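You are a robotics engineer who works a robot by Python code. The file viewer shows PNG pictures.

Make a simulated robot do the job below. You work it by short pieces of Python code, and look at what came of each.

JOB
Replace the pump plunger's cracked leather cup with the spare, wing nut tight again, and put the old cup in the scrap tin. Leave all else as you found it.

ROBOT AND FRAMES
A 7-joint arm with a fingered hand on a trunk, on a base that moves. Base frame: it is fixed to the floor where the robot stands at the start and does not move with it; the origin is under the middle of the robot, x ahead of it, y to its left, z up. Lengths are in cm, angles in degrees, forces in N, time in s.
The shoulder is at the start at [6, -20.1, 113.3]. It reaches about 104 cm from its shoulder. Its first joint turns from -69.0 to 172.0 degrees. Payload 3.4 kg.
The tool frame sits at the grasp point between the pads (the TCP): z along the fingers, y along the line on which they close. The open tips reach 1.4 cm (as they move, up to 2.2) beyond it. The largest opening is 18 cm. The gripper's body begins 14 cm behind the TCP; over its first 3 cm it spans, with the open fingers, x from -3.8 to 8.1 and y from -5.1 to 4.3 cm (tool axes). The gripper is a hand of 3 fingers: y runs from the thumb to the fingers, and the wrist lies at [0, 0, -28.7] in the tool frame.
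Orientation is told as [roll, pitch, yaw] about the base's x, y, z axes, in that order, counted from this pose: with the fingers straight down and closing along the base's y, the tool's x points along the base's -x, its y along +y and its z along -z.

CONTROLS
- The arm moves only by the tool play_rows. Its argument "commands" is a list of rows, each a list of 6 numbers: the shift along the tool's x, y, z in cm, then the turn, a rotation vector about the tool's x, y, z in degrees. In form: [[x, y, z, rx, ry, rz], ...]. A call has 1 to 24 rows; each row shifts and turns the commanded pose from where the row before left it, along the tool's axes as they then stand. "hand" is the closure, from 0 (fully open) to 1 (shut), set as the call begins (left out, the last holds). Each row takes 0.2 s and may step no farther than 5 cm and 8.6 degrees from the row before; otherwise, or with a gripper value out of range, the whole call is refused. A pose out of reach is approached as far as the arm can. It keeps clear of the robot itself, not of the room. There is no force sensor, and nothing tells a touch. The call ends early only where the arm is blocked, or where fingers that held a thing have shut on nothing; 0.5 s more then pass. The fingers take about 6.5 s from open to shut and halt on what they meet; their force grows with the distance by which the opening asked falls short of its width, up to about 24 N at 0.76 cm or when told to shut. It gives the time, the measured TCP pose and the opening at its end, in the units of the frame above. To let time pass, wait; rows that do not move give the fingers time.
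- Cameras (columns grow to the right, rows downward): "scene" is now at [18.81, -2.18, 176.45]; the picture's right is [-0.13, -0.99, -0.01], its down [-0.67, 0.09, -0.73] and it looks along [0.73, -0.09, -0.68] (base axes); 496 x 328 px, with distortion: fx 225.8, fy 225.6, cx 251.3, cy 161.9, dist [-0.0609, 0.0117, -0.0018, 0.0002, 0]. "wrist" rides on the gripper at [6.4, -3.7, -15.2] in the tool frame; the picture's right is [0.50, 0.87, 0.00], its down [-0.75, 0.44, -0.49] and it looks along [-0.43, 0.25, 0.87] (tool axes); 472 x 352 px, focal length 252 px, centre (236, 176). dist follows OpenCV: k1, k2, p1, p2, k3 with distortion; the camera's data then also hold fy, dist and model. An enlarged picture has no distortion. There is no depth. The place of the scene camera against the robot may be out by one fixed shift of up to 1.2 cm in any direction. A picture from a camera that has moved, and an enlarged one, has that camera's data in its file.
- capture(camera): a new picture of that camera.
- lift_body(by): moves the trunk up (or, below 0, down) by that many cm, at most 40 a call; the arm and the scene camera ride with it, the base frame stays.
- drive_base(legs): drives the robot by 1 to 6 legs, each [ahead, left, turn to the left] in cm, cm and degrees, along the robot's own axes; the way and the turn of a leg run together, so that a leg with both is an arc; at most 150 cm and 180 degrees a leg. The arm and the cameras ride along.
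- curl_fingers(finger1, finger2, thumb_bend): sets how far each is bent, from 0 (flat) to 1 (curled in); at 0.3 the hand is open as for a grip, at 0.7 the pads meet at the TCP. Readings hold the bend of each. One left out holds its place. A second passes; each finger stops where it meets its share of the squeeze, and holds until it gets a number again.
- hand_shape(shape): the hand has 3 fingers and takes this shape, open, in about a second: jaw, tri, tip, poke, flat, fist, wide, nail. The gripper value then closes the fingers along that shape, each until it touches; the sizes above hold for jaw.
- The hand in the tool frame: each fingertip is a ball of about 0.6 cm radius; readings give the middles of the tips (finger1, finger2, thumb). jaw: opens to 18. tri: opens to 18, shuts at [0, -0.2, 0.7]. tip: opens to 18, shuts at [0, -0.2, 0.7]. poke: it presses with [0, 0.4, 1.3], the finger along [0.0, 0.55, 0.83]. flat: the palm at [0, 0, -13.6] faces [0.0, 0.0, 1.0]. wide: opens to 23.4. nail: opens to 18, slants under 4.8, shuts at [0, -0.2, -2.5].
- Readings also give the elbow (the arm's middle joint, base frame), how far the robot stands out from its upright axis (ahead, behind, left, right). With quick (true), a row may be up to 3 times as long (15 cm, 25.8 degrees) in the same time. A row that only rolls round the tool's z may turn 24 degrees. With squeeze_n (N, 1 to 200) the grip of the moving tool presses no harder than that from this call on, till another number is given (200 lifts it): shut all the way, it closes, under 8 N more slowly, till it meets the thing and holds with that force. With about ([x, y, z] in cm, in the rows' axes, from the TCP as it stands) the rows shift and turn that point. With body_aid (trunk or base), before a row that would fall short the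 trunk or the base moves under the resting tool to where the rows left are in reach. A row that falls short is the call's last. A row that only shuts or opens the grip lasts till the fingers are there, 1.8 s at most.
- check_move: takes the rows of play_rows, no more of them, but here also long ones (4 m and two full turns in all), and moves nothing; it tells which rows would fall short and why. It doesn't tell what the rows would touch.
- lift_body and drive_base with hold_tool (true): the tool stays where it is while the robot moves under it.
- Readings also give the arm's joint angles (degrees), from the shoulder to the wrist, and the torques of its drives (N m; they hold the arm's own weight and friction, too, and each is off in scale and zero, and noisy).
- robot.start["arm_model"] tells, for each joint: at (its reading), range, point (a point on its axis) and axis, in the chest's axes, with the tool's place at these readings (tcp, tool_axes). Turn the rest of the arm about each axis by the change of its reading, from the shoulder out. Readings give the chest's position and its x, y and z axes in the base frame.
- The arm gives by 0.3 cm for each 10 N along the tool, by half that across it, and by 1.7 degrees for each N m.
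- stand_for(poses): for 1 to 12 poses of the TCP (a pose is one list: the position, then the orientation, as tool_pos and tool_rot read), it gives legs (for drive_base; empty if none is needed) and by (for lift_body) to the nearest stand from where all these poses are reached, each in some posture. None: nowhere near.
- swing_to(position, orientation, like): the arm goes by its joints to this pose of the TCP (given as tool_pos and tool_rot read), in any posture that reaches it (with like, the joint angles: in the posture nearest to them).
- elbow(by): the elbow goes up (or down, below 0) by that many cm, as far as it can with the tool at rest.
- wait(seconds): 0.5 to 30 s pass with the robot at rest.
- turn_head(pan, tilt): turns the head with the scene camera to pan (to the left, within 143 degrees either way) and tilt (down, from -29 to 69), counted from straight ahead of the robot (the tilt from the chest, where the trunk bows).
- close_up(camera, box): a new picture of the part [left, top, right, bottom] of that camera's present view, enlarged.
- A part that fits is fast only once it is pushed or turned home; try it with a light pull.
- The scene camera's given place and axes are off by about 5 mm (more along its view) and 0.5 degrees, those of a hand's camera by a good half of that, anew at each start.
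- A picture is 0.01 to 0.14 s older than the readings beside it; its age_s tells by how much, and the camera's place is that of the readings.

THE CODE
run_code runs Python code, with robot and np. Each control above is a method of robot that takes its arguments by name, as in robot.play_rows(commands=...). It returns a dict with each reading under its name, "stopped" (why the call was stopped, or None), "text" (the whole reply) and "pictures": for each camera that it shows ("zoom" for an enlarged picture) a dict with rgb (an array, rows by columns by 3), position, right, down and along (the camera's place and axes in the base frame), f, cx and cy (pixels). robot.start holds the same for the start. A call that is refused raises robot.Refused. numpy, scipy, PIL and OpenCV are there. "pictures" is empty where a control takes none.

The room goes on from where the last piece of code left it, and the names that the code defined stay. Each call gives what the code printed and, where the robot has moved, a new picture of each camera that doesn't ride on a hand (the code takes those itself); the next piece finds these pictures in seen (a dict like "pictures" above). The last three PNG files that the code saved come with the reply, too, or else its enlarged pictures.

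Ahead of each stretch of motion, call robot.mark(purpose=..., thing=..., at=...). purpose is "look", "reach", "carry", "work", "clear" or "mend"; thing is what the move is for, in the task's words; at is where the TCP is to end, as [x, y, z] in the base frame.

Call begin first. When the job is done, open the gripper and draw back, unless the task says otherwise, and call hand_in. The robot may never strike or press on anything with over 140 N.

Request:
begin()

```text
The code runs in /workdir/runs/start0.
time_s: 0.0
tool_pos: [40.12, -33.72, 98.64]
tool_rot: [0.0, 0.1, 0.1]
opening: 18.01
shape: jaw
bend: [0.3, 0.3, 0.3]
fingertips: [[8.32, 4.79, 0.74], [-8.3, 4.8, 0.73], [-0.02, -9.65, 0.61]]
joint angles: [82.1, 75.0, -48.3, 116.1, -81.8, 115.7, 131.4]
joint torques: [13.28, 4.92, 8.3, -1.24, 0.72, -0.09, -0.12]
elbow: [18.25, -56.42, 112.07]
trunk travel left (down, up): [-24.1, 30.2]
robot x, y, heading: [0.03, 0.21, 0.1]
stands out: [50.4, 25.5, 23.6, 65.2]
chest position: [4.34, -0.65, 113.4]
chest axes: [[0.9905, 0.0008, -0.1374], [0.0, 1.0, 0.0056], [0.1374, -0.0055, 0.9905]]
head pan, tilt: [-7.3, 42.7]
at 0 s; pictures: scene
```

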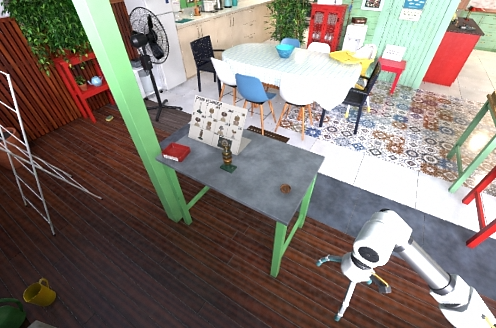

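```python
print(robot.start.keys())
print(robot.start['arm_model'])
from PIL import Image
def save(p,name):
    Image.fromarray(np.asarray(p['rgb']).astype(np.uint8)).save(name)
r=robot.close_up(camera='scene',box=[150,85,330,225]); save(r['pictures']['zoom'],'a.png'); print(r['text']); print({k:v for k,v in r['pictures']['zoom'].items() if k!='rgb'})
r=robot.close_up(camera='scene',box=[180,90,260,150]); save(r['pictures']['zoom'],'b.png')
r=robot.close_up(camera='scene',box=[200,132,260,177]); save(r['pictures']['zoom'],'c.png')
```

```text
dict_keys(['stopped', 'text', 'time_s', 'tool_pos', 'tool_rot', 'opening', 'shape', 'bend', 'fingertips', 'joint angles', 'joint torques', 'elbow', 'trunk travel left (down, up)', 'robot x, y, heading', 'stands out', 'chest position', 'chest axes', 'head pan, tilt', 'pictures', 'arm_model'])
{'at': [82.11, 75.05, -48.28, 116.12, -81.77, 115.68, 131.4], 'range': [[-66.0, 170.0], [-23.0, 147.0], [-147.0, 147.0], [2.0, 144.0], [-164.0, 164.0], [-115.0, 115.0], [-172.0, 172.0]], 'point': [[1.67, -11.97, 0.1], [1.66, -19.47, 0.14], [4.61, -30.62, -0.2], [14.06, -56.03, 0.81], [22.86, -51.71, 7.39], [33.25, -32.23, 19.21], [34.02, -32.29, 13.77]], 'axis': [[-0.0008, -1.0, 0.0055], [-0.1346, -0.0054, -0.9909], [0.2549, -0.9665, -0.0294], [-0.5367, -0.1667, 0.8271], [0.6099, 0.6007, 0.5169], [-0.6539, 0.7499, -0.1], [0.1392, -0.0107, -0.9902]], 'slides': [False, False, False, False, False, False, False], 'tcp': [37.25, -32.53, -9.23], 'tool_axes': [[-0.9903, -0.0002, -0.1392], [0.0013, 0.9999, -0.0106], [0.1392, -0.0107, -0.9902]]}
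2.27 times; it has an f, cx and cy of its own
{'position': array([ 18.81,  -2.18, 176.45]), 'right': array([-0.127 , -0.9919, -0.0052]), 'down': array([-0.6749,  0.0902, -0.7324]), 'along': array([ 0.7269, -0.0895, -0.6808]), 'f': 513.4, 'cx': 274.5, 'cy': 177.8, 'age_s': 0.049}
at 0 s; pictures: a.png, b.png, c.png
```

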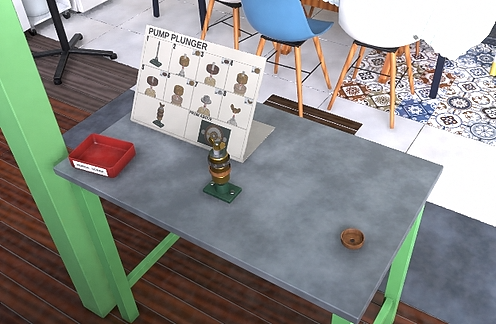

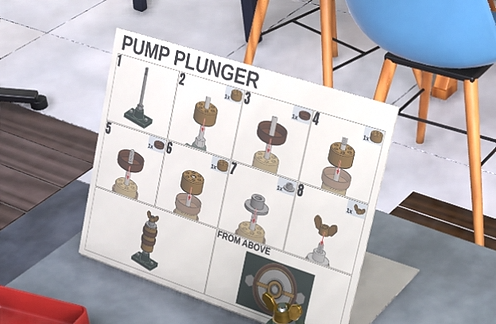

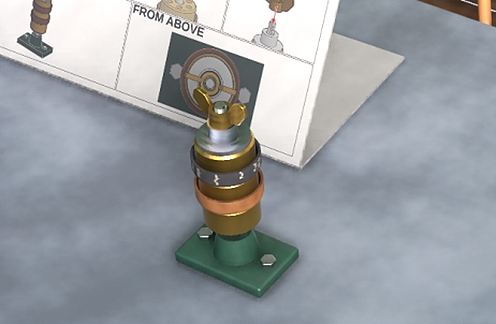

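```python
def zoom(box,name,cam='scene',scale=2):
    r=robot.close_up(camera=cam,box=box); p=r['pictures']['zoom']
    im=Image.fromarray(np.asarray(p['rgb']).astype(np.uint8))
    im=im.resize((im.width*scale,im.height*scale),Image.LANCZOS); im.save(name)
    return p
z1=zoom([192,97,226,127],'a.png')
z2=zoom([217,101,251,135],'b.png')
z3=zoom([210,138,246,175],'c.png')
for z in (z1,z2,z3): print(z['rgb'].shape,{k:v for k,v in z.items() if k!='rgb'})
```

```text
(324, 496, 3) {'position': array([ 18.81,  -2.18, 176.45]), 'right': array([-0.127 , -0.9919, -0.0052]), 'down': array([-0.6749,  0.0902, -0.7324]), 'along': array([ 0.7269, -0.0895, -0.6808]), 'f': 2407.9, 'cx': 702.3, 'cy': 697.3, 'age_s': 0.049}
(324, 496, 3) {'position': array([ 18.81,  -2.18, 176.45]), 'right': array([-0.127 , -0.9919, -0.0052]), 'down': array([-0.6749,  0.0902, -0.7324]), 'along': array([ 0.7269, -0.0895, -0.6808]), 'f': 2136.9, 'cx': 412.2, 'cy': 578.9, 'age_s': 0.049}
(324, 496, 3) {'position': array([ 18.81,  -2.18, 176.45]), 'right': array([-0.127 , -0.9919, -0.0052]), 'down': array([-0.6749,  0.0902, -0.7324]), 'along': array([ 0.7269, -0.0895, -0.6808]), 'f': 1971.7, 'cx': 451.9, 'cy': 209.0, 'age_s': 0.049}
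at 0 s; pictures: a.png, b.png, c.png
```

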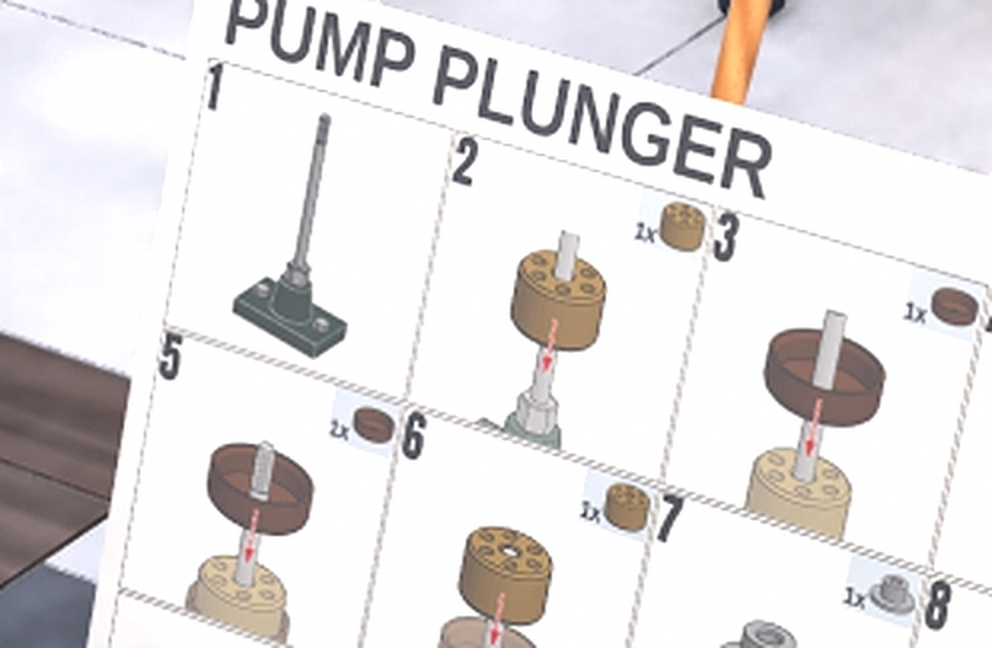

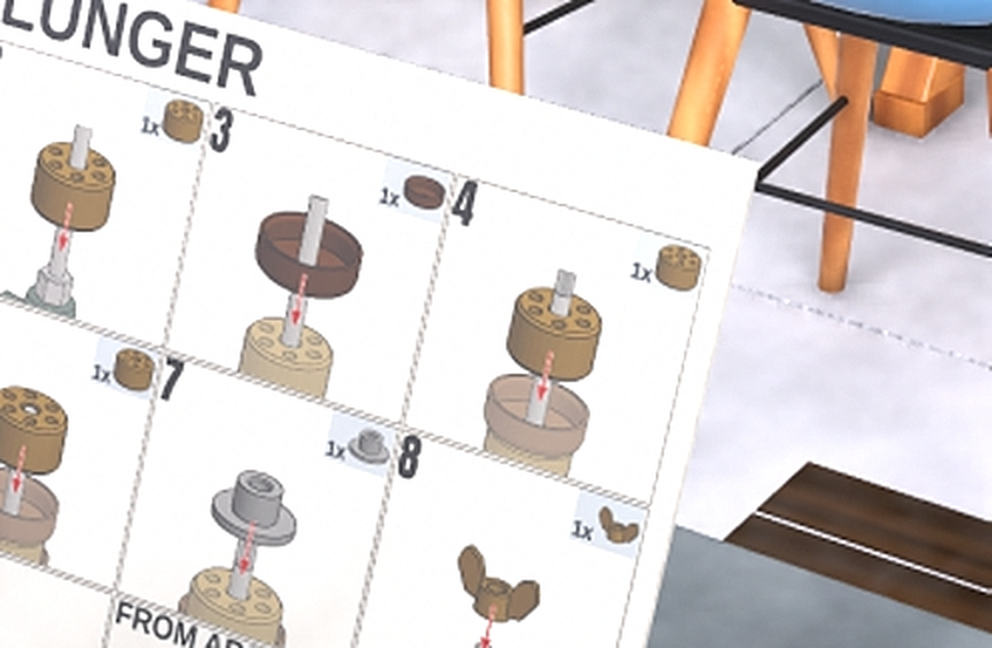

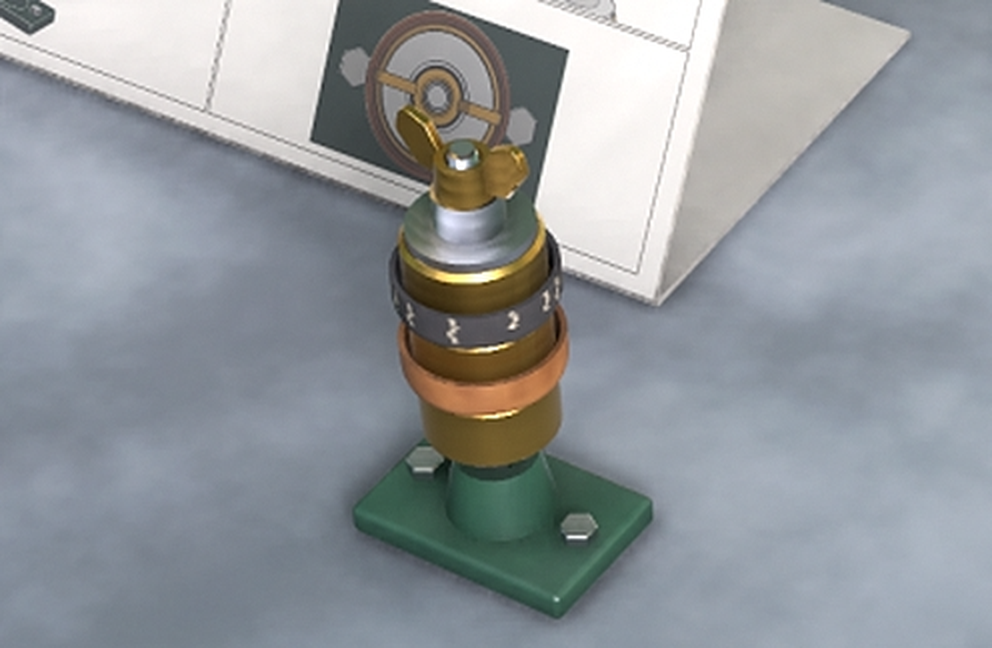

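```python
z4=zoom([270,176,302,200],'a.png')
z5=zoom([153,135,197,167],'b.png')
z6=zoom([140,110,340,290],'c.png')
for z in (z4,z5,z6): print(z['rgb'].shape,{k:v for k,v in z.items() if k!='rgb'})
```

```text
(324, 496, 3) {'position': array([ 18.81,  -2.18, 176.45]), 'right': array([-0.127 , -0.9919, -0.0052]), 'down': array([-0.6749,  0.0902, -0.7324]), 'along': array([ 0.7269, -0.0895, -0.6808]), 'f': 3012.1, 'cx': -217.0, 'cy': -188.0, 'age_s': 0.049}
(324, 496, 3) {'position': array([ 18.81,  -2.18, 176.45]), 'right': array([-0.127 , -0.9919, -0.0052]), 'down': array([-0.6749,  0.0902, -0.7324]), 'along': array([ 0.7269, -0.0895, -0.6808]), 'f': 2261.2, 'cx': 1018.7, 'cy': 272.1, 'age_s': 0.049}
(324, 496, 3) {'position': array([ 18.81,  -2.18, 176.45]), 'right': array([-0.127 , -0.9919, -0.0052]), 'down': array([-0.6749,  0.0902, -0.7324]), 'along': array([ 0.7269, -0.0895, -0.6808]), 'f': 393.9, 'cx': 268.8, 'cy': 91.9, 'age_s': 0.049}
at 0 s; pictures: a.png, b.png, c.png
```

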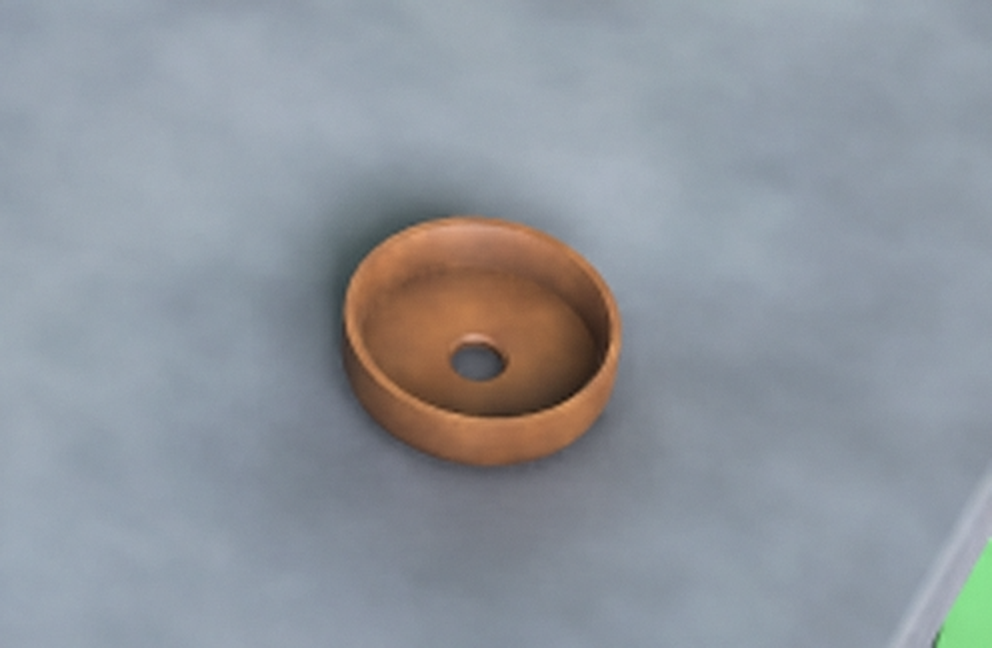

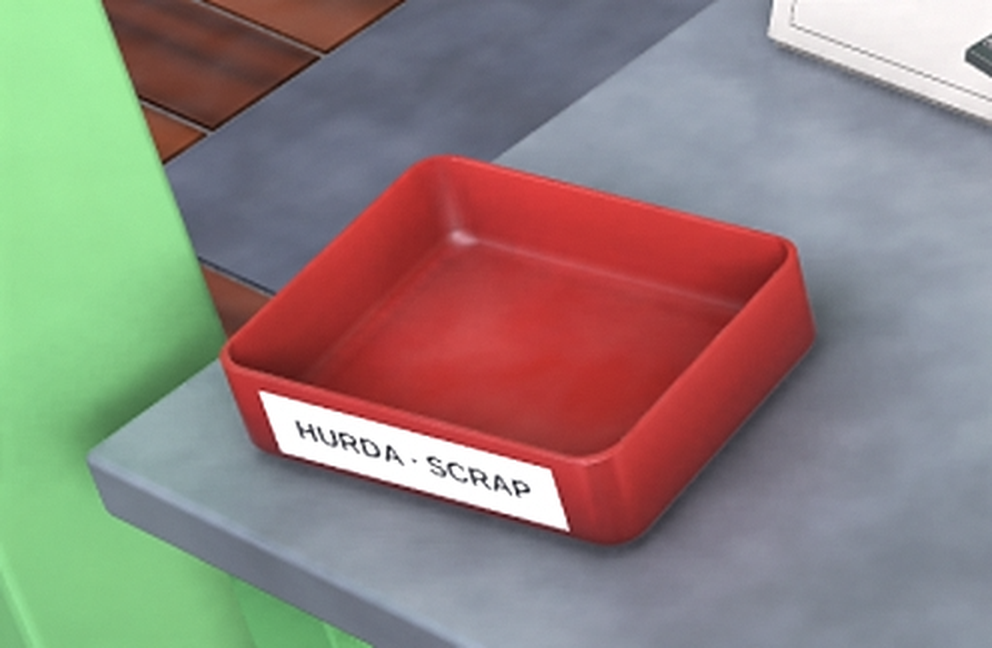

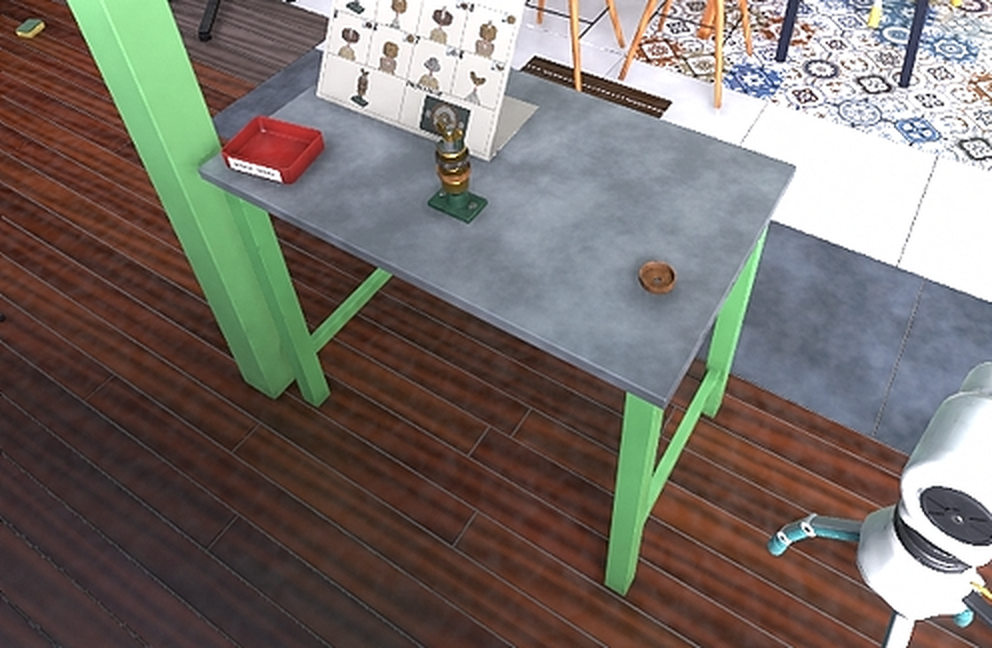

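```python
def ray(p,u,v,s=1):
    # u,v in saved picture scaled by s
    u=(u+0.5)/s-0.5 if False else u/s; v=v/s
    d=np.array(p['along'])+np.array(p['right'])*(u-p['cx'])/p['f']+np.array(p['down'])*(v-p['cy'])/p['f']
    return np.array(p['position'],float),d/np.linalg.norm(d)
def onz(p,u,v,z,s=1):
    o,d=ray(p,u,v,s); return o+d*(z-o[2])/d[2]
def proj(p,X,s=1):
    X=np.array(X,float)-np.array(p['position'])
    a=X@np.array(p['along'])
    return np.stack([(X@np.array(p['right']))/a*p['f']+p['cx'],(X@np.array(p['down']))/a*p['f']+p['cy']],-1)*s
np.set_printoptions(precision=2,suppress=True)
print('feet',onz(z6,624,596,0,2),onz(z6,318,406,0,2),onz(z6,714,418,0,2),'post',onz(z6,277,399,0,2),onz(z6,248,383,0,2),onz(z6,296,380,0,2))
for z in (70,74,78,82,86):
    c=[onz(z6,u,v,z,2) for u,v in [(200,168),(664,401),(795,167)]]
    print(z,c,np.linalg.norm(c[0]-c[1]),np.linalg.norm(c[1]-c[2]), 'pl',onz(z6,458,203,z,2),'spare',onz(z6,657,280,z,2),'tin',onz(z6,274,158,z,2))
f=onz(z6,624,596,0,2)
for z in (60,70,75,80): print(z,proj(z6,[f[0],f[1],z],2))
```

```text
feet [ 78.45 -27.22   0.  ] [132.72  40.13   0.  ] [116.44 -58.03   0.  ] post [136.13  50.66   0.  ] [141.93  58.66   0.  ] [141.23  46.39  -0.  ]
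70 [array([146.26,  51.34,  70.  ]), array([ 81.51, -29.14,  70.  ]), array([130.51, -68.51,  70.  ])] 103.28984023980274 62.85463944785182 pl [129.1   -0.21  70.  ] spare [105.13 -33.77  70.  ] tin [147.43  36.73  70.  ]
74 [array([141.47,  49.32,  74.  ]), array([ 79.16, -28.13,  74.  ]), array([126.32, -66.01,  74.  ])] 99.40858743605254 60.49279296789495 pl [124.95  -0.28  74.  ] spare [101.89 -32.58  74.  ] tin [142.6   35.27  74.  ]
78 [array([136.68,  47.31,  78.  ]), array([ 76.8 , -27.11,  78.  ]), array([122.12, -63.52,  78.  ])] 95.52733463230231 58.1309464879381 pl [120.81  -0.36  78.  ] spare [ 98.65 -31.4   78.  ] tin [137.76  33.8   78.  ]
82 [array([131.89,  45.3 ,  82.  ]), array([ 74.44, -26.1 ,  82.  ]), array([117.92, -61.03,  82.  ])] 91.6460818285521 55.769100007981244 pl [116.66  -0.43  82.  ] spare [ 95.4  -30.21  82.  ] tin [132.93  32.34  82.  ]
86 [array([127.1 ,  43.29,  86.  ]), array([ 72.09, -25.09,  86.  ]), array([113.72, -58.54,  86.  ])] 87.76482902480188 53.40725352802439 pl [112.52  -0.51  86.  ] spare [ 92.16 -29.02  86.  ] tin [128.1   30.88  86.  ]
60 [650.34 453.66]
70 [656.49 420.36]
75 [659.84 402.22]
80 [663.4  382.97]
at 0 s; pictures: none, as the robot has not moved
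```

```python
w=robot.capture(camera='wrist'); pw=w['pictures']['wrist']; print({k:v for k,v in pw.items() if k!='rgb'})
Image.fromarray(pw['rgb']).resize((944,704),Image.LANCZOS).save('a.png')
zh=zoom([300,200,450,328],'b.png')
print(robot.stand_for(poses=[[124,0,95,0,0,-39],[101,-32,76,0,0,-39],[141,35,80,0,0,-39],[124,0,105,0,0,-39]])['text'])
```

```text
{'position': array([ 33.95, -37.23, 114.03]), 'right': array([-0.5 ,  0.87,  0.  ]), 'down': array([0.76, 0.43, 0.49]), 'along': array([ 0.42,  0.25, -0.87]), 'f': 252.2, 'cx': 236.0, 'cy': 176.0, 'age_s': 0.043}
legs: [[82.5, 30.0, 0.0]]
by: 0.0
at 0 s; pictures: scene, a.png, b.png
```

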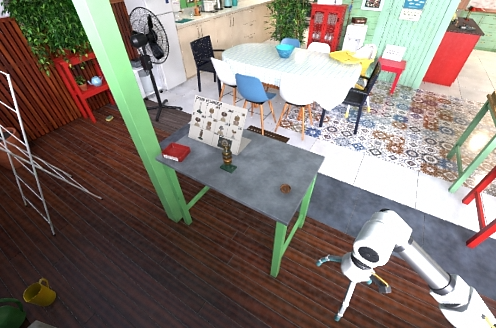

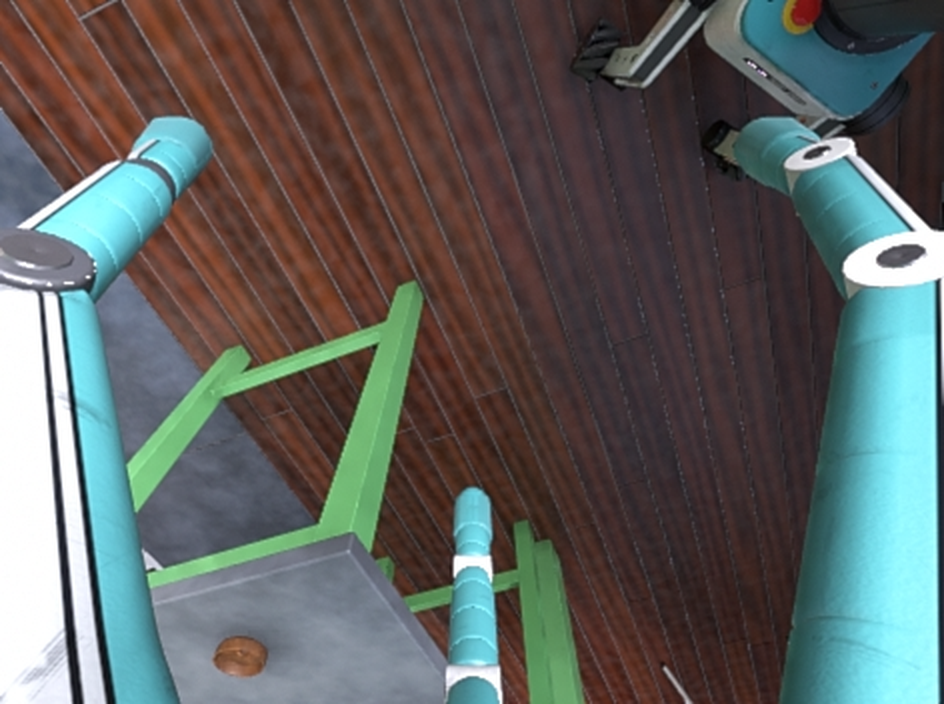

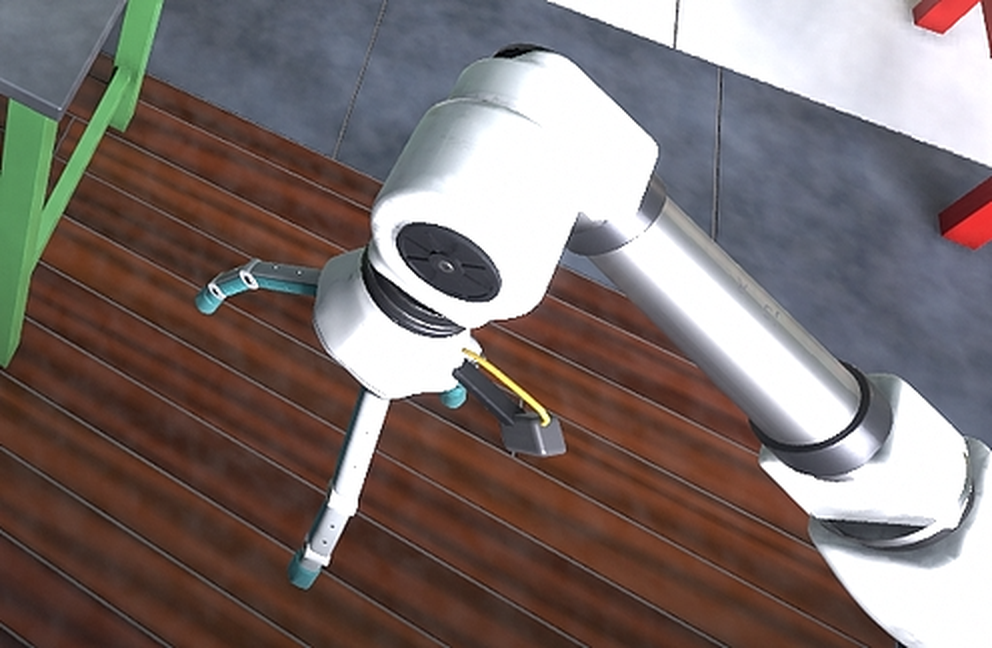

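```python
def tri(*rays):
    A=np.zeros((3,3));b=np.zeros(3)
    for o,d in rays:
        M=np.eye(3)-np.outer(d,d);A+=M;b+=M@o
    X=np.linalg.solve(A,b)
    return X,np.array([np.linalg.norm(np.cross(X-o,d)) for o,d in rays])
print(tri(ray(pw,352,534,2),ray(z6,664,401,2)))
print(tri(ray(pw,240,657,2),ray(z4,483,340,2)))
print('caster',onz(pw,575,65,4,2),onz(pw,600,25,4,2),onz(pw,703,140,4,2),onz(pw,735,178,4,2),'body',onz(pw,706,35,25,2),onz(pw,815,118,25,2))
print('leg',onz(pw,420,284,0,2),onz(pw,243,348,0,2),onz(pw,525,522,0,2),onz(pw,551,542,0,2))
```

```text
(array([ 76.7 , -26.98,  77.83]), array([0.23, 0.23]))
(array([ 96.46, -30.75,  81.5 ]), array([0.19, 0.19]))
caster [ 23.63 -20.23   4.  ] [ 16.13 -20.     4.  ] [21.42 10.01  4.  ] [23.64 20.98  4.  ] body [12.59 -8.77 25.  ] [12.32 14.34 25.  ]
leg [ 79.4  -25.05   0.  ] [117.87 -56.56   0.  ] [135.13  41.25   0.  ] [138.72  53.79   0.  ]
at 0 s; pictures: none, as the robot has not moved
```

```python
from scipy.spatial.transform import Rotation as Rot
from scipy.optimize import least_squares
AM=robot.start['arm_model']
R0=np.diag([-1.,1.,-1.])
def rpy2R(r): return Rot.from_euler('xyz',r,degrees=True).as_matrix()@R0
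def R2rpy(R): return Rot.from_matrix(R@R0.T).as_euler('xyz',degrees=True)
def fk(q,cp,ca):
    T=np.eye(4);el=None
    for i in range(7):
        ax=np.array(AM['axis'][i]);ax/=np.linalg.norm(ax);p=np.array(AM['point'][i])
        if i==3: el=T[:3,:3]@p+T[:3,3]
        R=Rot.from_rotvec(ax*np.radians(q[i]-AM['at'][i])).as_matrix()
        S=np.eye(4);S[:3,:3]=R;S[:3,3]=p-R@p;T=T@S
    C=np.array(ca).T
    return C@(T[:3,:3]@np.array(AM['tcp'])+T[:3,3])+cp, C@T[:3,:3]@np.array(AM['tool_axes']).T, C@el+cp
s=robot.start
cp=np.array(s['chest position']);ca=s['chest axes']
print(fk(s['joint angles'],cp,ca))
lo,hi=np.array(AM['range']).T
def ik(P,R,cp,ca,q0):
    def f(q):
        p,r,e=fk(q,cp,ca)
        return np.r_[p-P,Rot.from_matrix(r@R.T).as_rotvec()*50,(q-q0)*0.002]
    r=least_squares(f,np.clip(q0,lo+.1,hi-.1),bounds=(lo,hi));return r.x,np.linalg.norm(r.fun[:6])
for dz in (0,10,18):
    for P in ([58,-17,96],[58,-17,106],[60,-54,80],[50,20,85],[55,-32,80]):
        q,e=ik(np.array(P,float),rpy2R([0,0,0]),cp+[0,0,dz],ca,np.array(s['joint angles']))
        print(dz,P,q.round(0),round(e,2),fk(q,cp+[0,0,dz],ca)[2])
print(robot.check_move(commands=[[-18,17,-7,0,0,0]])['text'])
print(robot.check_move(commands=[[-18,17,2,0,0,0],[0,0,0,0,0,-120],[0,0,0,0,0,-120]])['text'])
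p0=s['pictures']['scene']
print(onz(p0,52,234,0),onz(p0,100,198,0),onz(p0,45,300,0))
```

```text
(array([ 39.98, -33.09,  98.94]), array([[-1.  , -0.  ,  0.  ],
       [-0.  ,  1.  , -0.01],
       [-0.  , -0.01, -1.  ]]), array([ 18.41, -56.66, 111.94]))
0 [58, -17, 96] [ 90.  40. -60.  88. -98. 114. 135.] 0.0 [ 37.39 -42.45 110.52]
0 [58, -17, 106] [107.  39. -72.  81. -86. 115. 134.] 0.0 [ 37.33 -41.79 119.51]
0 [60, -54, 80] [  75.   64.  -59.   61. -103.   94.   84.] 0.0 [ 24.34 -53.57 107.22]
0 [50, 20, 85] [  85.   -4.  -71.   73. -109.  105.  163.] 0.0 [ 43.41 -14.18 105.72]
0 [55, -32, 80] [  71.   60.  -60.   94. -103.   97.  119.] 0.0 [ 25.82 -52.22 104.97]
10 [58, -17, 96] [  81.   41.  -62.   91. -103.  106.  134.] 0.0 [ 35.82 -43.46 115.64]
10 [58, -17, 106] [ 90.  40. -60.  88. -98. 114. 135.] 0.0 [ 37.39 -42.45 120.52]
10 [60, -54, 80] [  67.   61.  -61.   56. -103.   83.   82.] 0.0 [ 24.69 -52.55 113.73]
10 [50, 20, 85] [  76.   -4.  -74.   72. -116.   99.  161.] 0.0 [ 41.79 -14.57 109.81]
10 [55, -32, 80] [  63.   59.  -63.   90. -107.   87.  118.] 0.0 [ 25.27 -51.55 111.71]
18 [58, -17, 96] [  74.   42.  -64.   90. -108.   99.  133.] 0.0 [ 34.6  -43.59 120.15]
18 [58, -17, 106] [  83.   41.  -62.   90. -102.  108.  134.] 0.0 [ 36.14 -43.33 124.56]
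18 [60, -54, 80] [  61.   57.  -62.   49. -102.   75.   79.] 0.0 [ 25.83 -50.72 118.5 ]
18 [50, 20, 85] [  69.   -4.  -76.   68. -122.   93.  157.] 0.0 [ 39.99 -14.35 113.8 ]
18 [55, -32, 80] [  58.   56.  -65.   84. -110.   79.  116.] 0.0 [ 25.38 -50.25 116.8 ]
every row is in reach
fingertips at the last pose, as now bent (base frame): [[49.9, -11.7, 105.1], [66.5, -11.7, 105.1], [58.2, -26.1, 105.1]]
every row is in reach
fingertips at the last pose, as now bent (base frame): [[66.5, -11.7, 96.1], [58.2, -26.1, 96.1], [49.8, -11.7, 96.1]]
[139.7 155.8   0. ] [175.2  128.77   0.  ] [ 86.34 134.7    0.  ]
at 0 s; pictures: scene
```

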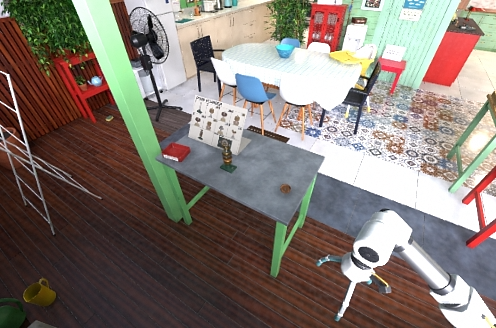

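```python
robot.mark(purpose='reach',thing='pump plunger (stand at the table)',at=[95,-2,98.6])
r=robot.drive_base(legs=[[64.9,76.0,-38.8]]); print(r['text'])
r=robot.turn_head(pan=-18,tilt=58); print(r['text'])
```

```text
time_s: 5.3
tool_pos: [94.52, -2.5, 98.6]
tool_rot: [0.2, 0.1, -38.9]
opening: 18.01
shape: jaw
bend: [0.3, 0.3, 0.3]
fingertips: [[8.32, 4.79, 0.74], [-8.3, 4.8, 0.73], [-0.02, -9.65, 0.61]]
joint angles: [81.9, 75.3, -48.3, 116.0, -81.7, 115.5, 131.1]
joint torques: [13.44, 4.66, 8.21, -0.71, 0.68, -0.04, -0.1]
elbow: [63.14, -6.54, 111.93]
trunk travel left (down, up): [-24.1, 30.2]
robot x, y, heading: [84.3, 49.04, -39.0]
stands out: [50.4, 28.9, 26.7, 65.2]
chest position: [87.49, 45.96, 113.55]
chest axes: [[0.7718, -0.6209, -0.1375], [0.6274, 0.7787, 0.0053], [0.1038, -0.0904, 0.9905]]
head pan, tilt: [-7.3, 42.7]
time_s: 6.5
tool_pos: [94.59, -2.28, 98.65]
tool_rot: [0.1, 0.1, -38.8]
opening: 18.01
shape: jaw
bend: [0.3, 0.3, 0.3]
fingertips: [[8.32, 4.79, 0.74], [-8.3, 4.8, 0.73], [-0.02, -9.65, 0.61]]
joint angles: [82.1, 75.0, -48.3, 116.1, -81.7, 115.7, 131.4]
joint torques: [13.03, 4.87, 8.34, -1.11, 0.75, -0.11, -0.13]
elbow: [63.05, -6.62, 112.09]
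trunk travel left (down, up): [-24.1, 30.2]
robot x, y, heading: [84.31, 49.06, -39.0]
stands out: [50.4, 28.9, 26.7, 65.2]
chest position: [87.47, 45.96, 113.55]
chest axes: [[0.7718, -0.6209, -0.1375], [0.6274, 0.7787, 0.0056], [0.1036, -0.0906, 0.9905]]
head pan, tilt: [-18.1, 57.9]
at 6 s; pictures: scene
```

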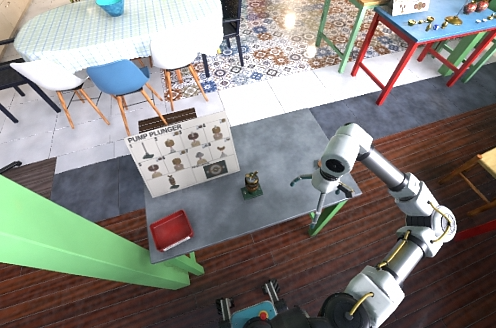

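```python
s1=zoom([234,166,270,202],'a.png')
s2=zoom([120,105,250,200],'b.png')
def wcap(name='c.png',scale=2):
    w=robot.capture(camera='wrist'); p=w['pictures']['wrist']; p['tool_pos']=w.get('tool_pos');p['tool_rot']=w.get('tool_rot')
    if name: Image.fromarray(p['rgb']).resize((472*scale,352*scale),Image.LANCZOS).save(name)
    return p
w1=wcap()
def info(p): print({k:v for k,v in p.items() if k!='rgb'})
np.set_printoptions(precision=3,suppress=True)
info(s1);info(w1)
```

```text
{'position': array([ 95.39,  35.98, 174.16]), 'right': array([-0.838, -0.546, -0.004]), 'down': array([-0.462,  0.713, -0.528]), 'along': array([ 0.291, -0.44 , -0.849]), 'f': 2025.5, 'cx': 241.5, 'cy': -37.1, 'age_s': 0.031}
{'position': array([ 87.52,  -1.2 , 113.95]), 'right': array([0.153, 0.988, 0.001]), 'down': array([ 0.86 , -0.134,  0.493]), 'along': array([ 0.487, -0.075, -0.87 ]), 'f': 252.2, 'cx': 236.0, 'cy': 176.0, 'age_s': 0.025, 'tool_pos': None, 'tool_rot': None}
at 6 s; pictures: a.png, b.png, c.png
```

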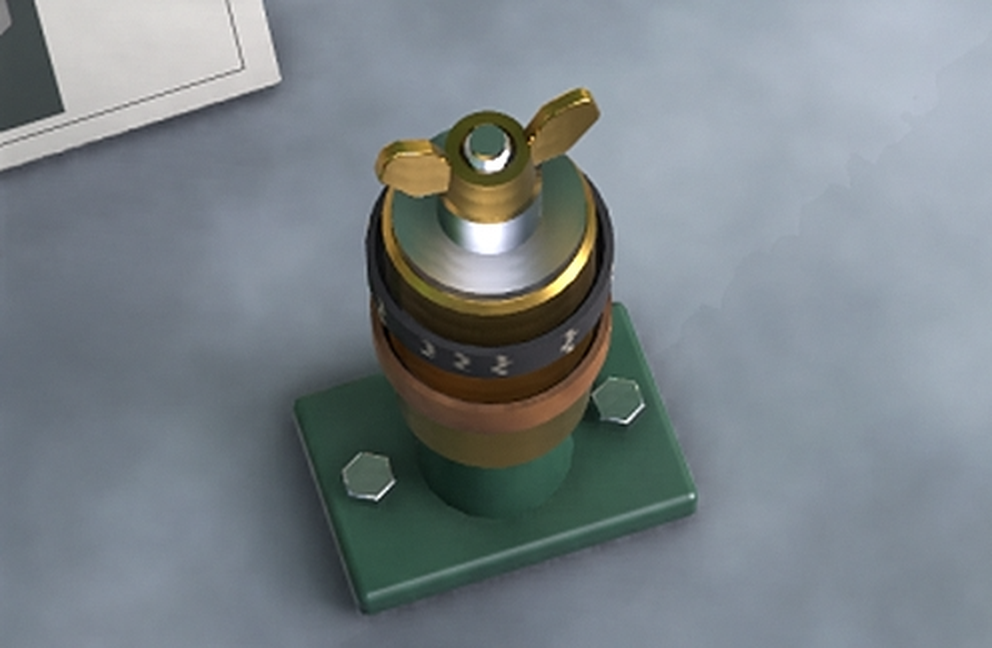

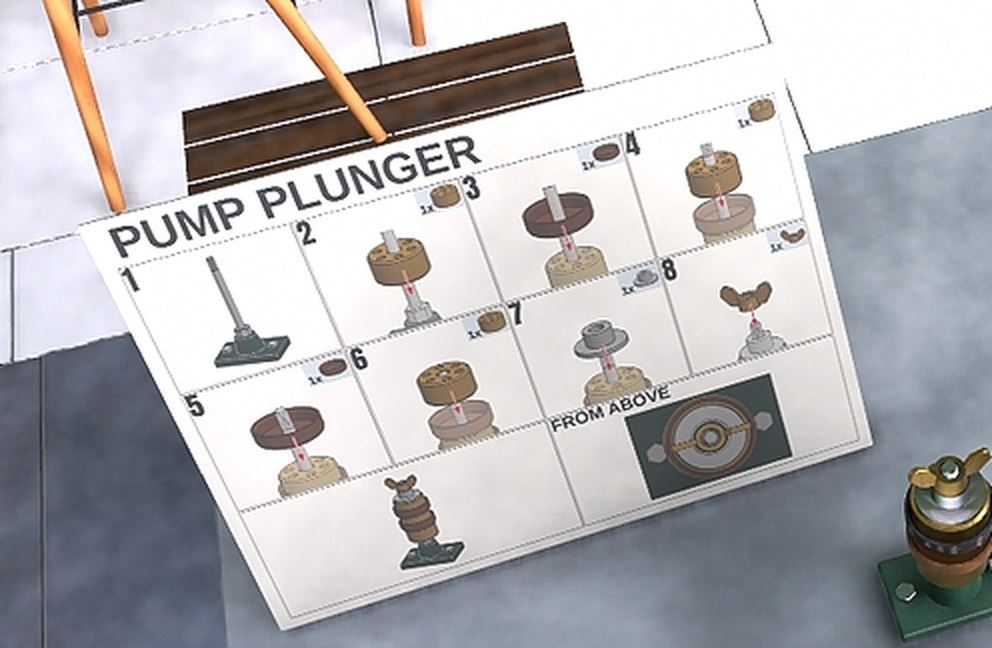

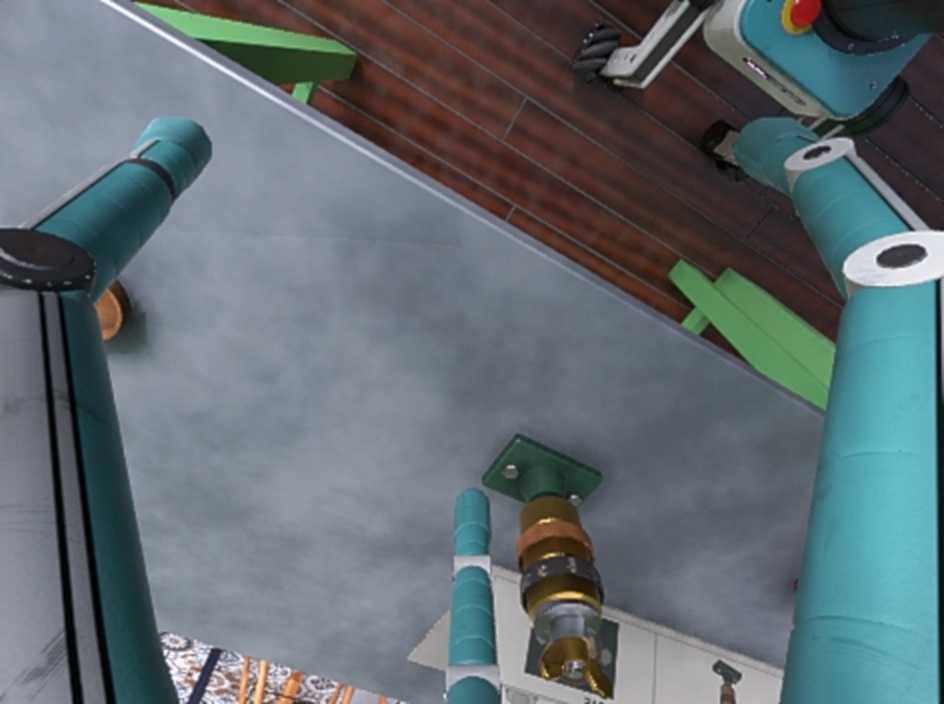

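```python
w2=zoom([225,270,340,352],'a.png','wrist')
w3=zoom([220,208,335,290],'b.png','wrist')
w4=zoom([55,50,135,110],'c.png','wrist')
info(w2);info(w3);print(w2['rgb'].shape)
print(r['tool_pos'],r['tool_rot'],repr(w2['right']))
```

```text
{'position': array([ 87.52,  -1.2 , 113.95]), 'right': array([0.153, 0.988, 0.001]), 'down': array([ 0.86 , -0.134,  0.493]), 'along': array([ 0.487, -0.075, -0.87 ]), 'f': 1034.9, 'cx': 45.1, 'cy': -370.4, 'age_s': 0.025}
{'position': array([ 87.52,  -1.2 , 113.95]), 'right': array([0.153, 0.988, 0.001]), 'down': array([ 0.86 , -0.134,  0.493]), 'along': array([ 0.487, -0.075, -0.87 ]), 'f': 1034.9, 'cx': 65.7, 'cy': -123.6, 'age_s': 0.025}
(352, 472, 3)
[94.59, -2.28, 98.65] [0.1, 0.1, -38.8] array([0.153, 0.988, 0.001])
at 6 s; pictures: a.png, b.png, c.png
```

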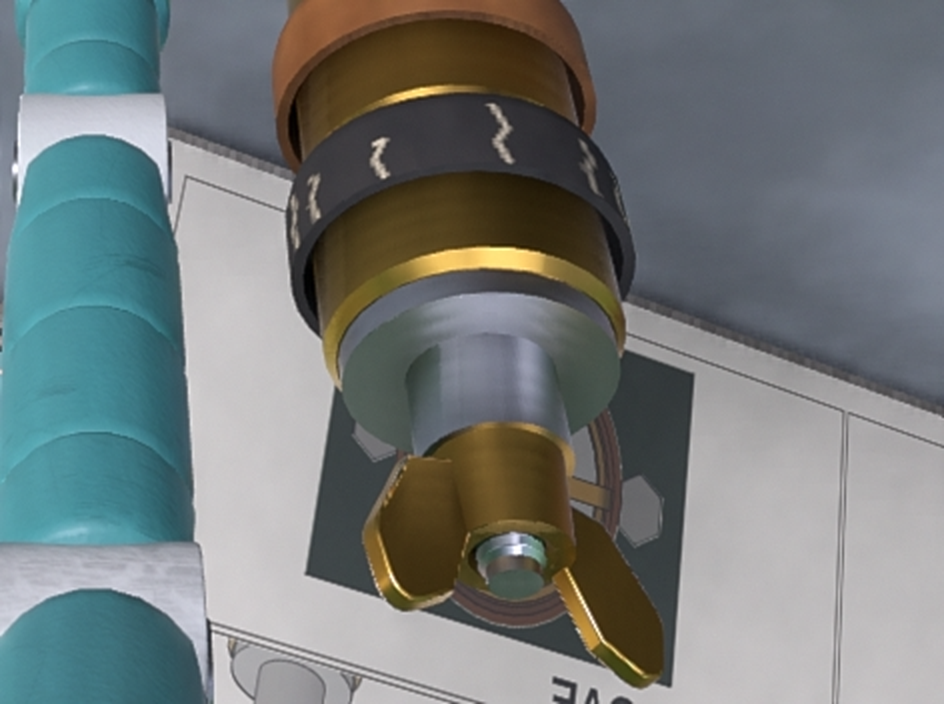

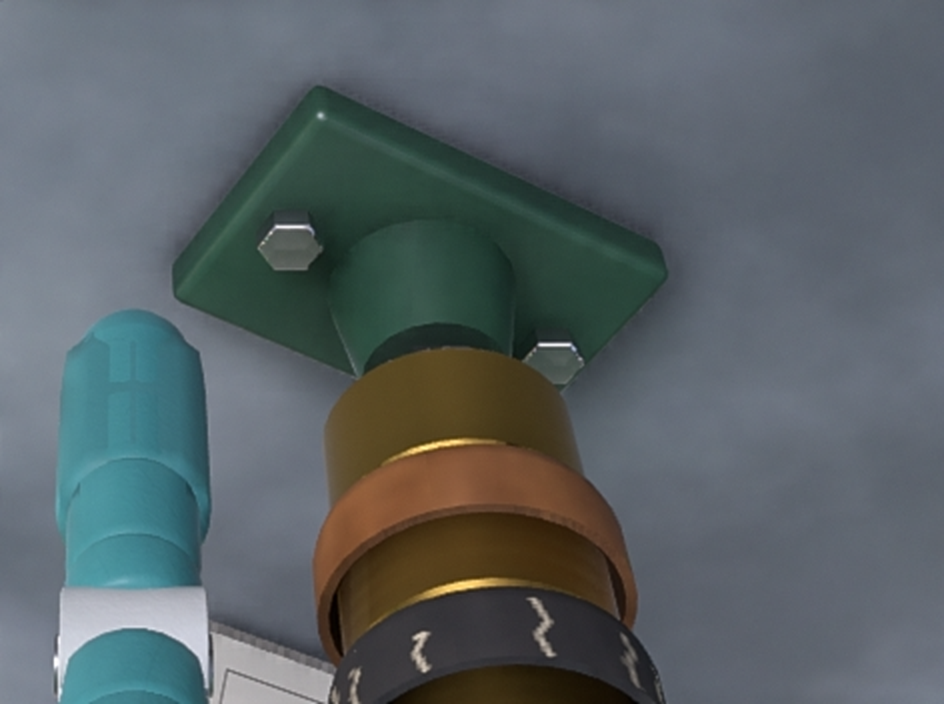

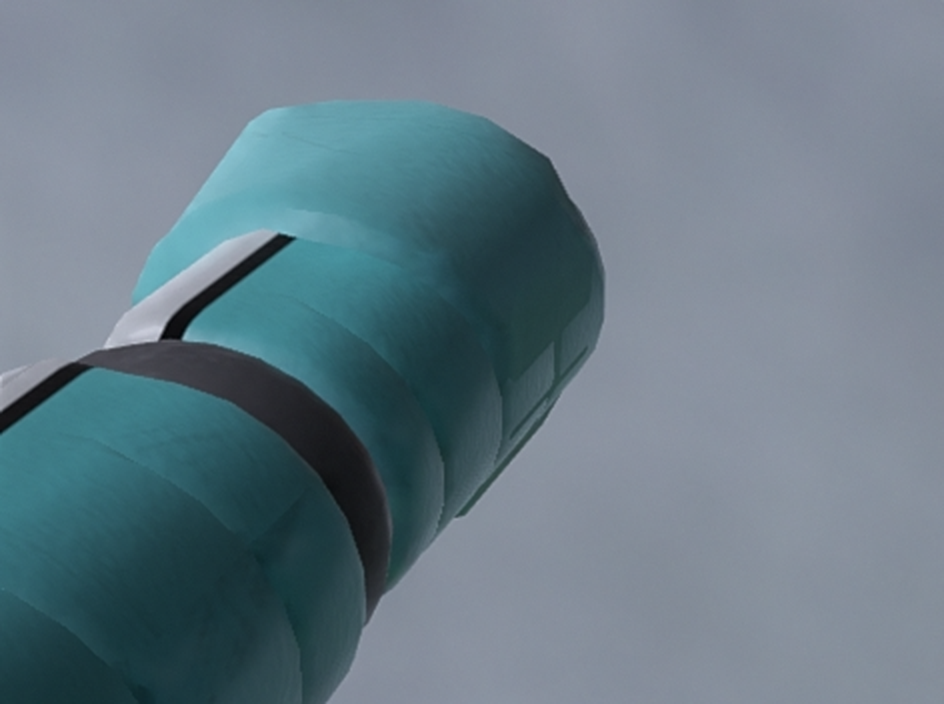

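```python
print('rod',tri(ray(w2,516,583,2),ray(s1,488,141,2)), tri(ray(w2,516,583,2),ray(s1,488,141,2),ray(z3,462,148,2)), tri(ray(s1,488,141,2),ray(z3,462,148,2)))
bR=tri(ray(w3,290,247,2),ray(s1,618,398,2)); bL=tri(ray(w3,553,364,2),ray(s1,368,475,2))
print('bolts',bR,bL,(bR[0]+bL[0])/2)
print('bolts scene',tri(ray(z3,579,525,2),ray(s1,618,398,2)),tri(ray(z3,424,458,2),ray(s1,368,475,2)))
print('corner bottom',tri(ray(w3,320,85,2),ray(s1,696,513,2)),tri(ray(z3,559,617,2),ray(s1,696,513,2)))
print('wing',tri(ray(w2,405,603,2),ray(s1,578,92,2)),tri(ray(w2,640,682,2),ray(s1,392,147,2)))
```

```text
rod (array([118.768,   0.379,  97.492]), array([0.377, 0.377])) (array([118.795,   0.111,  97.029]), array([0.605, 0.411, 0.571])) (array([119.151,  -0.075,  96.014]), array([0.172, 0.172]))
bolts (array([116.692,  -2.176,  82.429]), array([0.39, 0.39])) (array([120.803,   2.902,  82.365]), array([0.416, 0.416])) [118.748   0.363  82.397]
bolts scene (array([117.009,  -2.74 ,  80.643]), array([0.213, 0.213])) (array([121.152,   2.461,  80.609]), array([0.21, 0.21]))
corner bottom (array([113.748,  -1.136,  81.068]), array([0.409, 0.409])) (array([113.998,  -1.727,  79.242]), array([0.259, 0.259]))
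wing (array([117.512,  -1.247,  98.317]), array([0.319, 0.319])) (array([120.209,   1.933,  98.195]), array([0.387, 0.387]))
at 6 s; pictures: none, as the robot has not moved
```

```python
LOG=[];PICS={}
def upd(r):
    global st
    st=r; LOG.append({k:v for k,v in r.items() if k not in('pictures','text')}); return r
def show(r=None):
    r=r or st
    print('t',r['time_s'],'pos',r['tool_pos'],'rot',r['tool_rot'],'open',r['opening'],'stop',r['stopped'],'\n  tips',r['fingertips'],'bend',r['bend'],'\n  q',r['joint angles'],'tq',r['joint torques'],'chest',r['chest position'])
def pose(): return np.array(st['tool_pos'],float),rpy2R(st['tool_rot'])
def rows_from(P,R,poses):
    rows=[]
    for p,r in poses:
        rows.append([float(x) for x in np.r_[R.T@(p-P),np.degrees(Rot.from_matrix(R.T@r).as_rotvec())]]);P,R=p,r
    return rows
def ease(n):
    if n<=2: return np.arange(1,n+1)/n
    k=min(3,n//2); v=np.ones(n)
    for i in range(k): v[i]=v[-1-i]=min(1,(i+1)/(k+0.6))
    return np.cumsum(v)/v.sum()
def path(P,R,pts,R1,step=4.0,astep=7.5,n=None,blend=3.0):
    pts=[P]+[np.array(p,float) for p in pts]
    d=[pts[0]]
    for i in range(1,len(pts)-1):
        a,b,c=pts[i-1:i+2];la=np.linalg.norm(b-a);lc=np.linalg.norm(c-b)
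        a1=b+(a-b)*min(blend,la/2)/la;c1=b+(c-b)*min(blend,lc/2)/lc
        for t in np.linspace(0,1,9): d.append((1-t)**2*a1+2*t*(1-t)*b+t*t*c1)
    d.append(pts[-1]);d=np.array(d)
    L=np.r_[0,np.cumsum(np.linalg.norm(np.diff(d,axis=0),axis=1)+1e-9)]
    rv=Rot.from_matrix(R.T@R1).as_rotvec();ang=np.degrees(np.linalg.norm(rv))
    if n is None:
        n=1
        while np.diff(np.r_[0,ease(n)]).max()*max(L[-1]/step,ang/astep)>1:n+=1
    return [(np.array([np.interp(s*L[-1],L,d[:,k]) for k in range(3)]),R@Rot.from_rotvec(rv*s).as_matrix()) for s in ease(n)]
def play(rows,**kw):
    for i in range(0,len(rows),24):
        r=upd(robot.play_rows(commands=rows[i:i+24],**kw))
        if r['stopped']: print('STOPPED',r['text']);break
    return r
def wz(box,name=None,key=None,scale=2):
    r=robot.close_up(camera='wrist',box=box); p=r['pictures']['zoom']; p['P'],p['R']=pose(); p['tips']=st['fingertips']
    if name: Image.fromarray(p['rgb']).resize((p['rgb'].shape[1]*scale,p['rgb'].shape[0]*scale),Image.LANCZOS).save(name)
    if key: PICS[key]=p
    return p
upd(r)
for p in (w1,w2,w3): p['P'],p['R']=pose()
robot.mark(purpose='reach',thing='wing nut',at=[118.8,0.6,96.9])
upd(robot.lift_body(by=10));show()
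P,R=pose()
rows=rows_from(P,R,path(P,R,[[118.8,0.6,102.5]],rpy2R([0,0,-70.3]),step=2.5))
print(len(rows),robot.check_move(commands=rows)['text'])
w5=wcap('a.png');w5['P'],w5['R']=pose()
r=play(rows,hand=0.72);show();print(r['pictures'].keys())
w6=wcap('b.png');w6['P'],w6['R']=pose()
```

```text
t 8.4 pos [94.57, -2.45, 108.74] rot [0.0, 0.0, -38.8] open 18.01 stop None 
  tips [[8.32, 4.79, 0.74], [-8.3, 4.8, 0.73], [-0.02, -9.65, 0.61]] bend [0.3, 0.3, 0.3] 
  q [78.7, 72.0, -51.1, 111.7, -84.4, 115.7, 129.4] tq [14.85, 3.58, 8.53, -1.48, 0.81, -0.05, -0.09] chest [85.23, 47.69, 123.45]
13 every row is in reach
fingertips at the last pose, as now bent (base frame): [[120.6, 10.3, 101.9], [126.2, -5.4, 101.8], [109.8, -2.4, 101.9]]
t 12.0 pos [118.85, 0.8, 102.58] rot [-0.2, 0.1, -70.5] open 4.97 stop None 
  tips [[2.68, 1.58, 0.71], [-2.63, 1.63, 0.74], [0.12, -3.26, 0.78]] bend [0.59, 0.59, 0.59] 
  q [93.8, 40.2, -79.8, 85.2, -90.0, 101.4, 166.6] tq [25.13, 0.69, 10.08, -0.15, 0.89, 0.04, -0.1] chest [85.28, 47.74, 123.41]
dict_keys([])
at 12 s; pictures: scene, a.png, b.png
```

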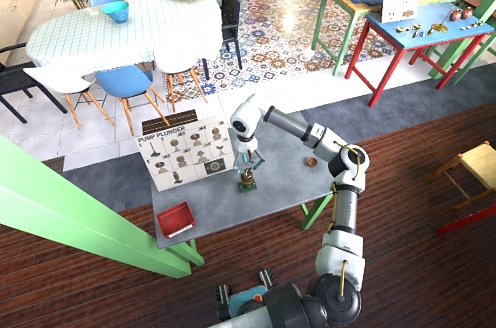

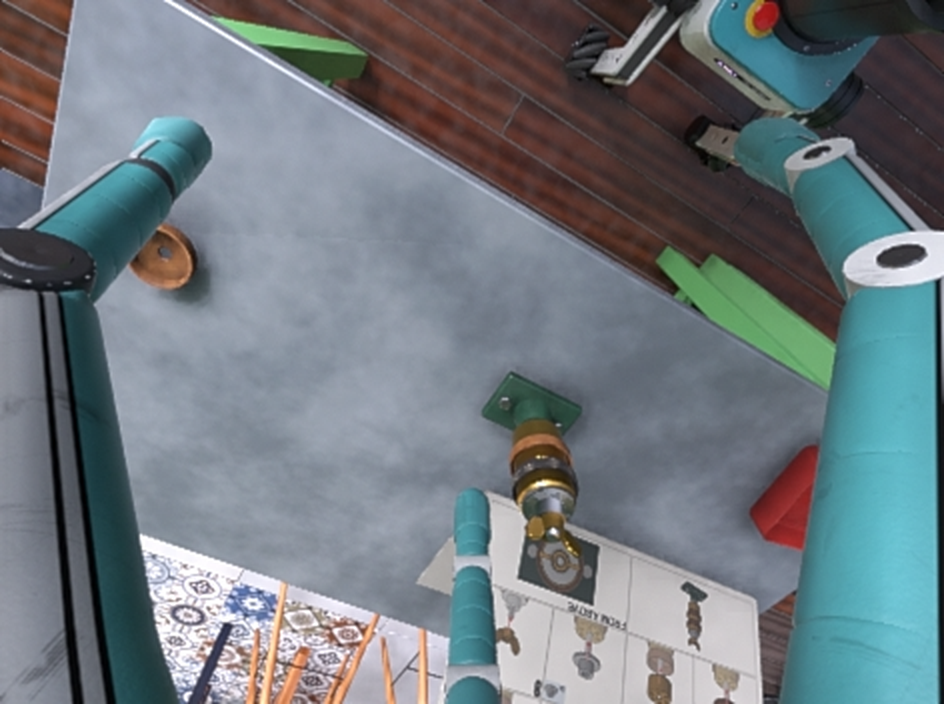

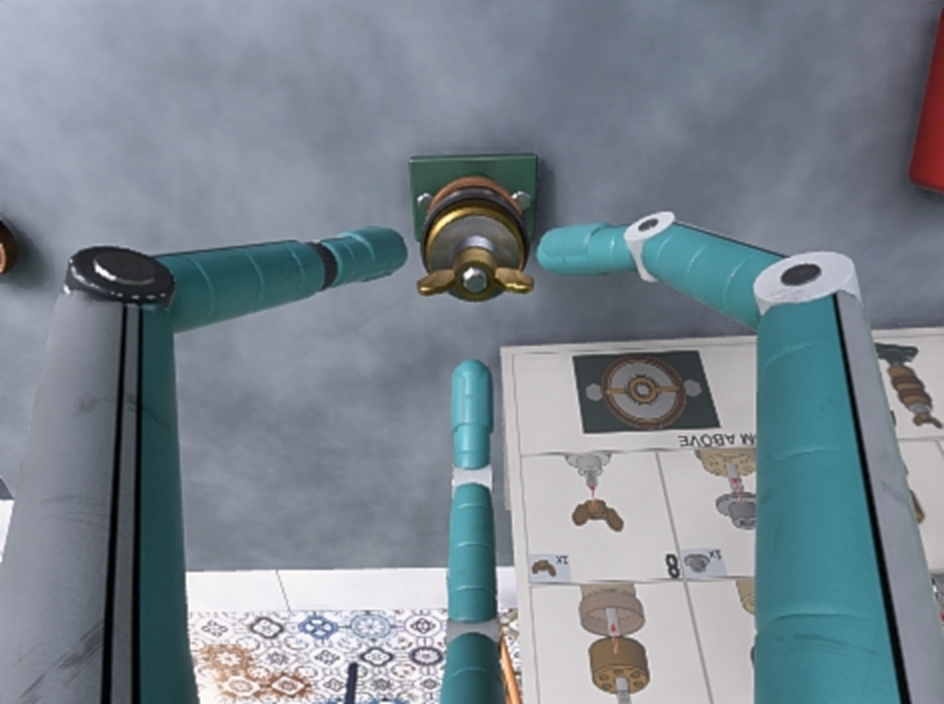

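```python
w7=wz([176,70,296,160],'a.png','w7')
w8=wz([156,100,316,220],'b.png','w8')
s3=zoom([224,150,272,195],'c.png')
for p in (w1,w5,w6,w7):
    P,R=p['P'],p['R'];print(R.T@(p['position']-P),R.T@p['right'],R.T@p['down'],R.T@p['along'],p['f'],p['cx'],p['cy'])
```

```text
[  6.213  -3.562 -15.295] [0.5   0.866 0.001] [-0.753  0.435 -0.493] [-0.428  0.245  0.87 ] 252.2 236.0 176.0
[  6.309  -3.468 -15.21 ] [0.499 0.867 0.001] [-0.754  0.435 -0.492] [-0.427  0.244  0.871] 252.2 236.0 176.0
[  6.329  -3.71  -15.296] [ 0.502  0.865 -0.001] [-0.754  0.437 -0.491] [-0.424  0.247  0.871] 252.2 236.0 176.0
[  6.329  -3.71  -15.296] [ 0.502  0.865 -0.001] [-0.754  0.437 -0.491] [-0.424  0.247  0.871] 986.2 236.0 414.6
at 12 s; pictures: a.png, b.png, c.png
```

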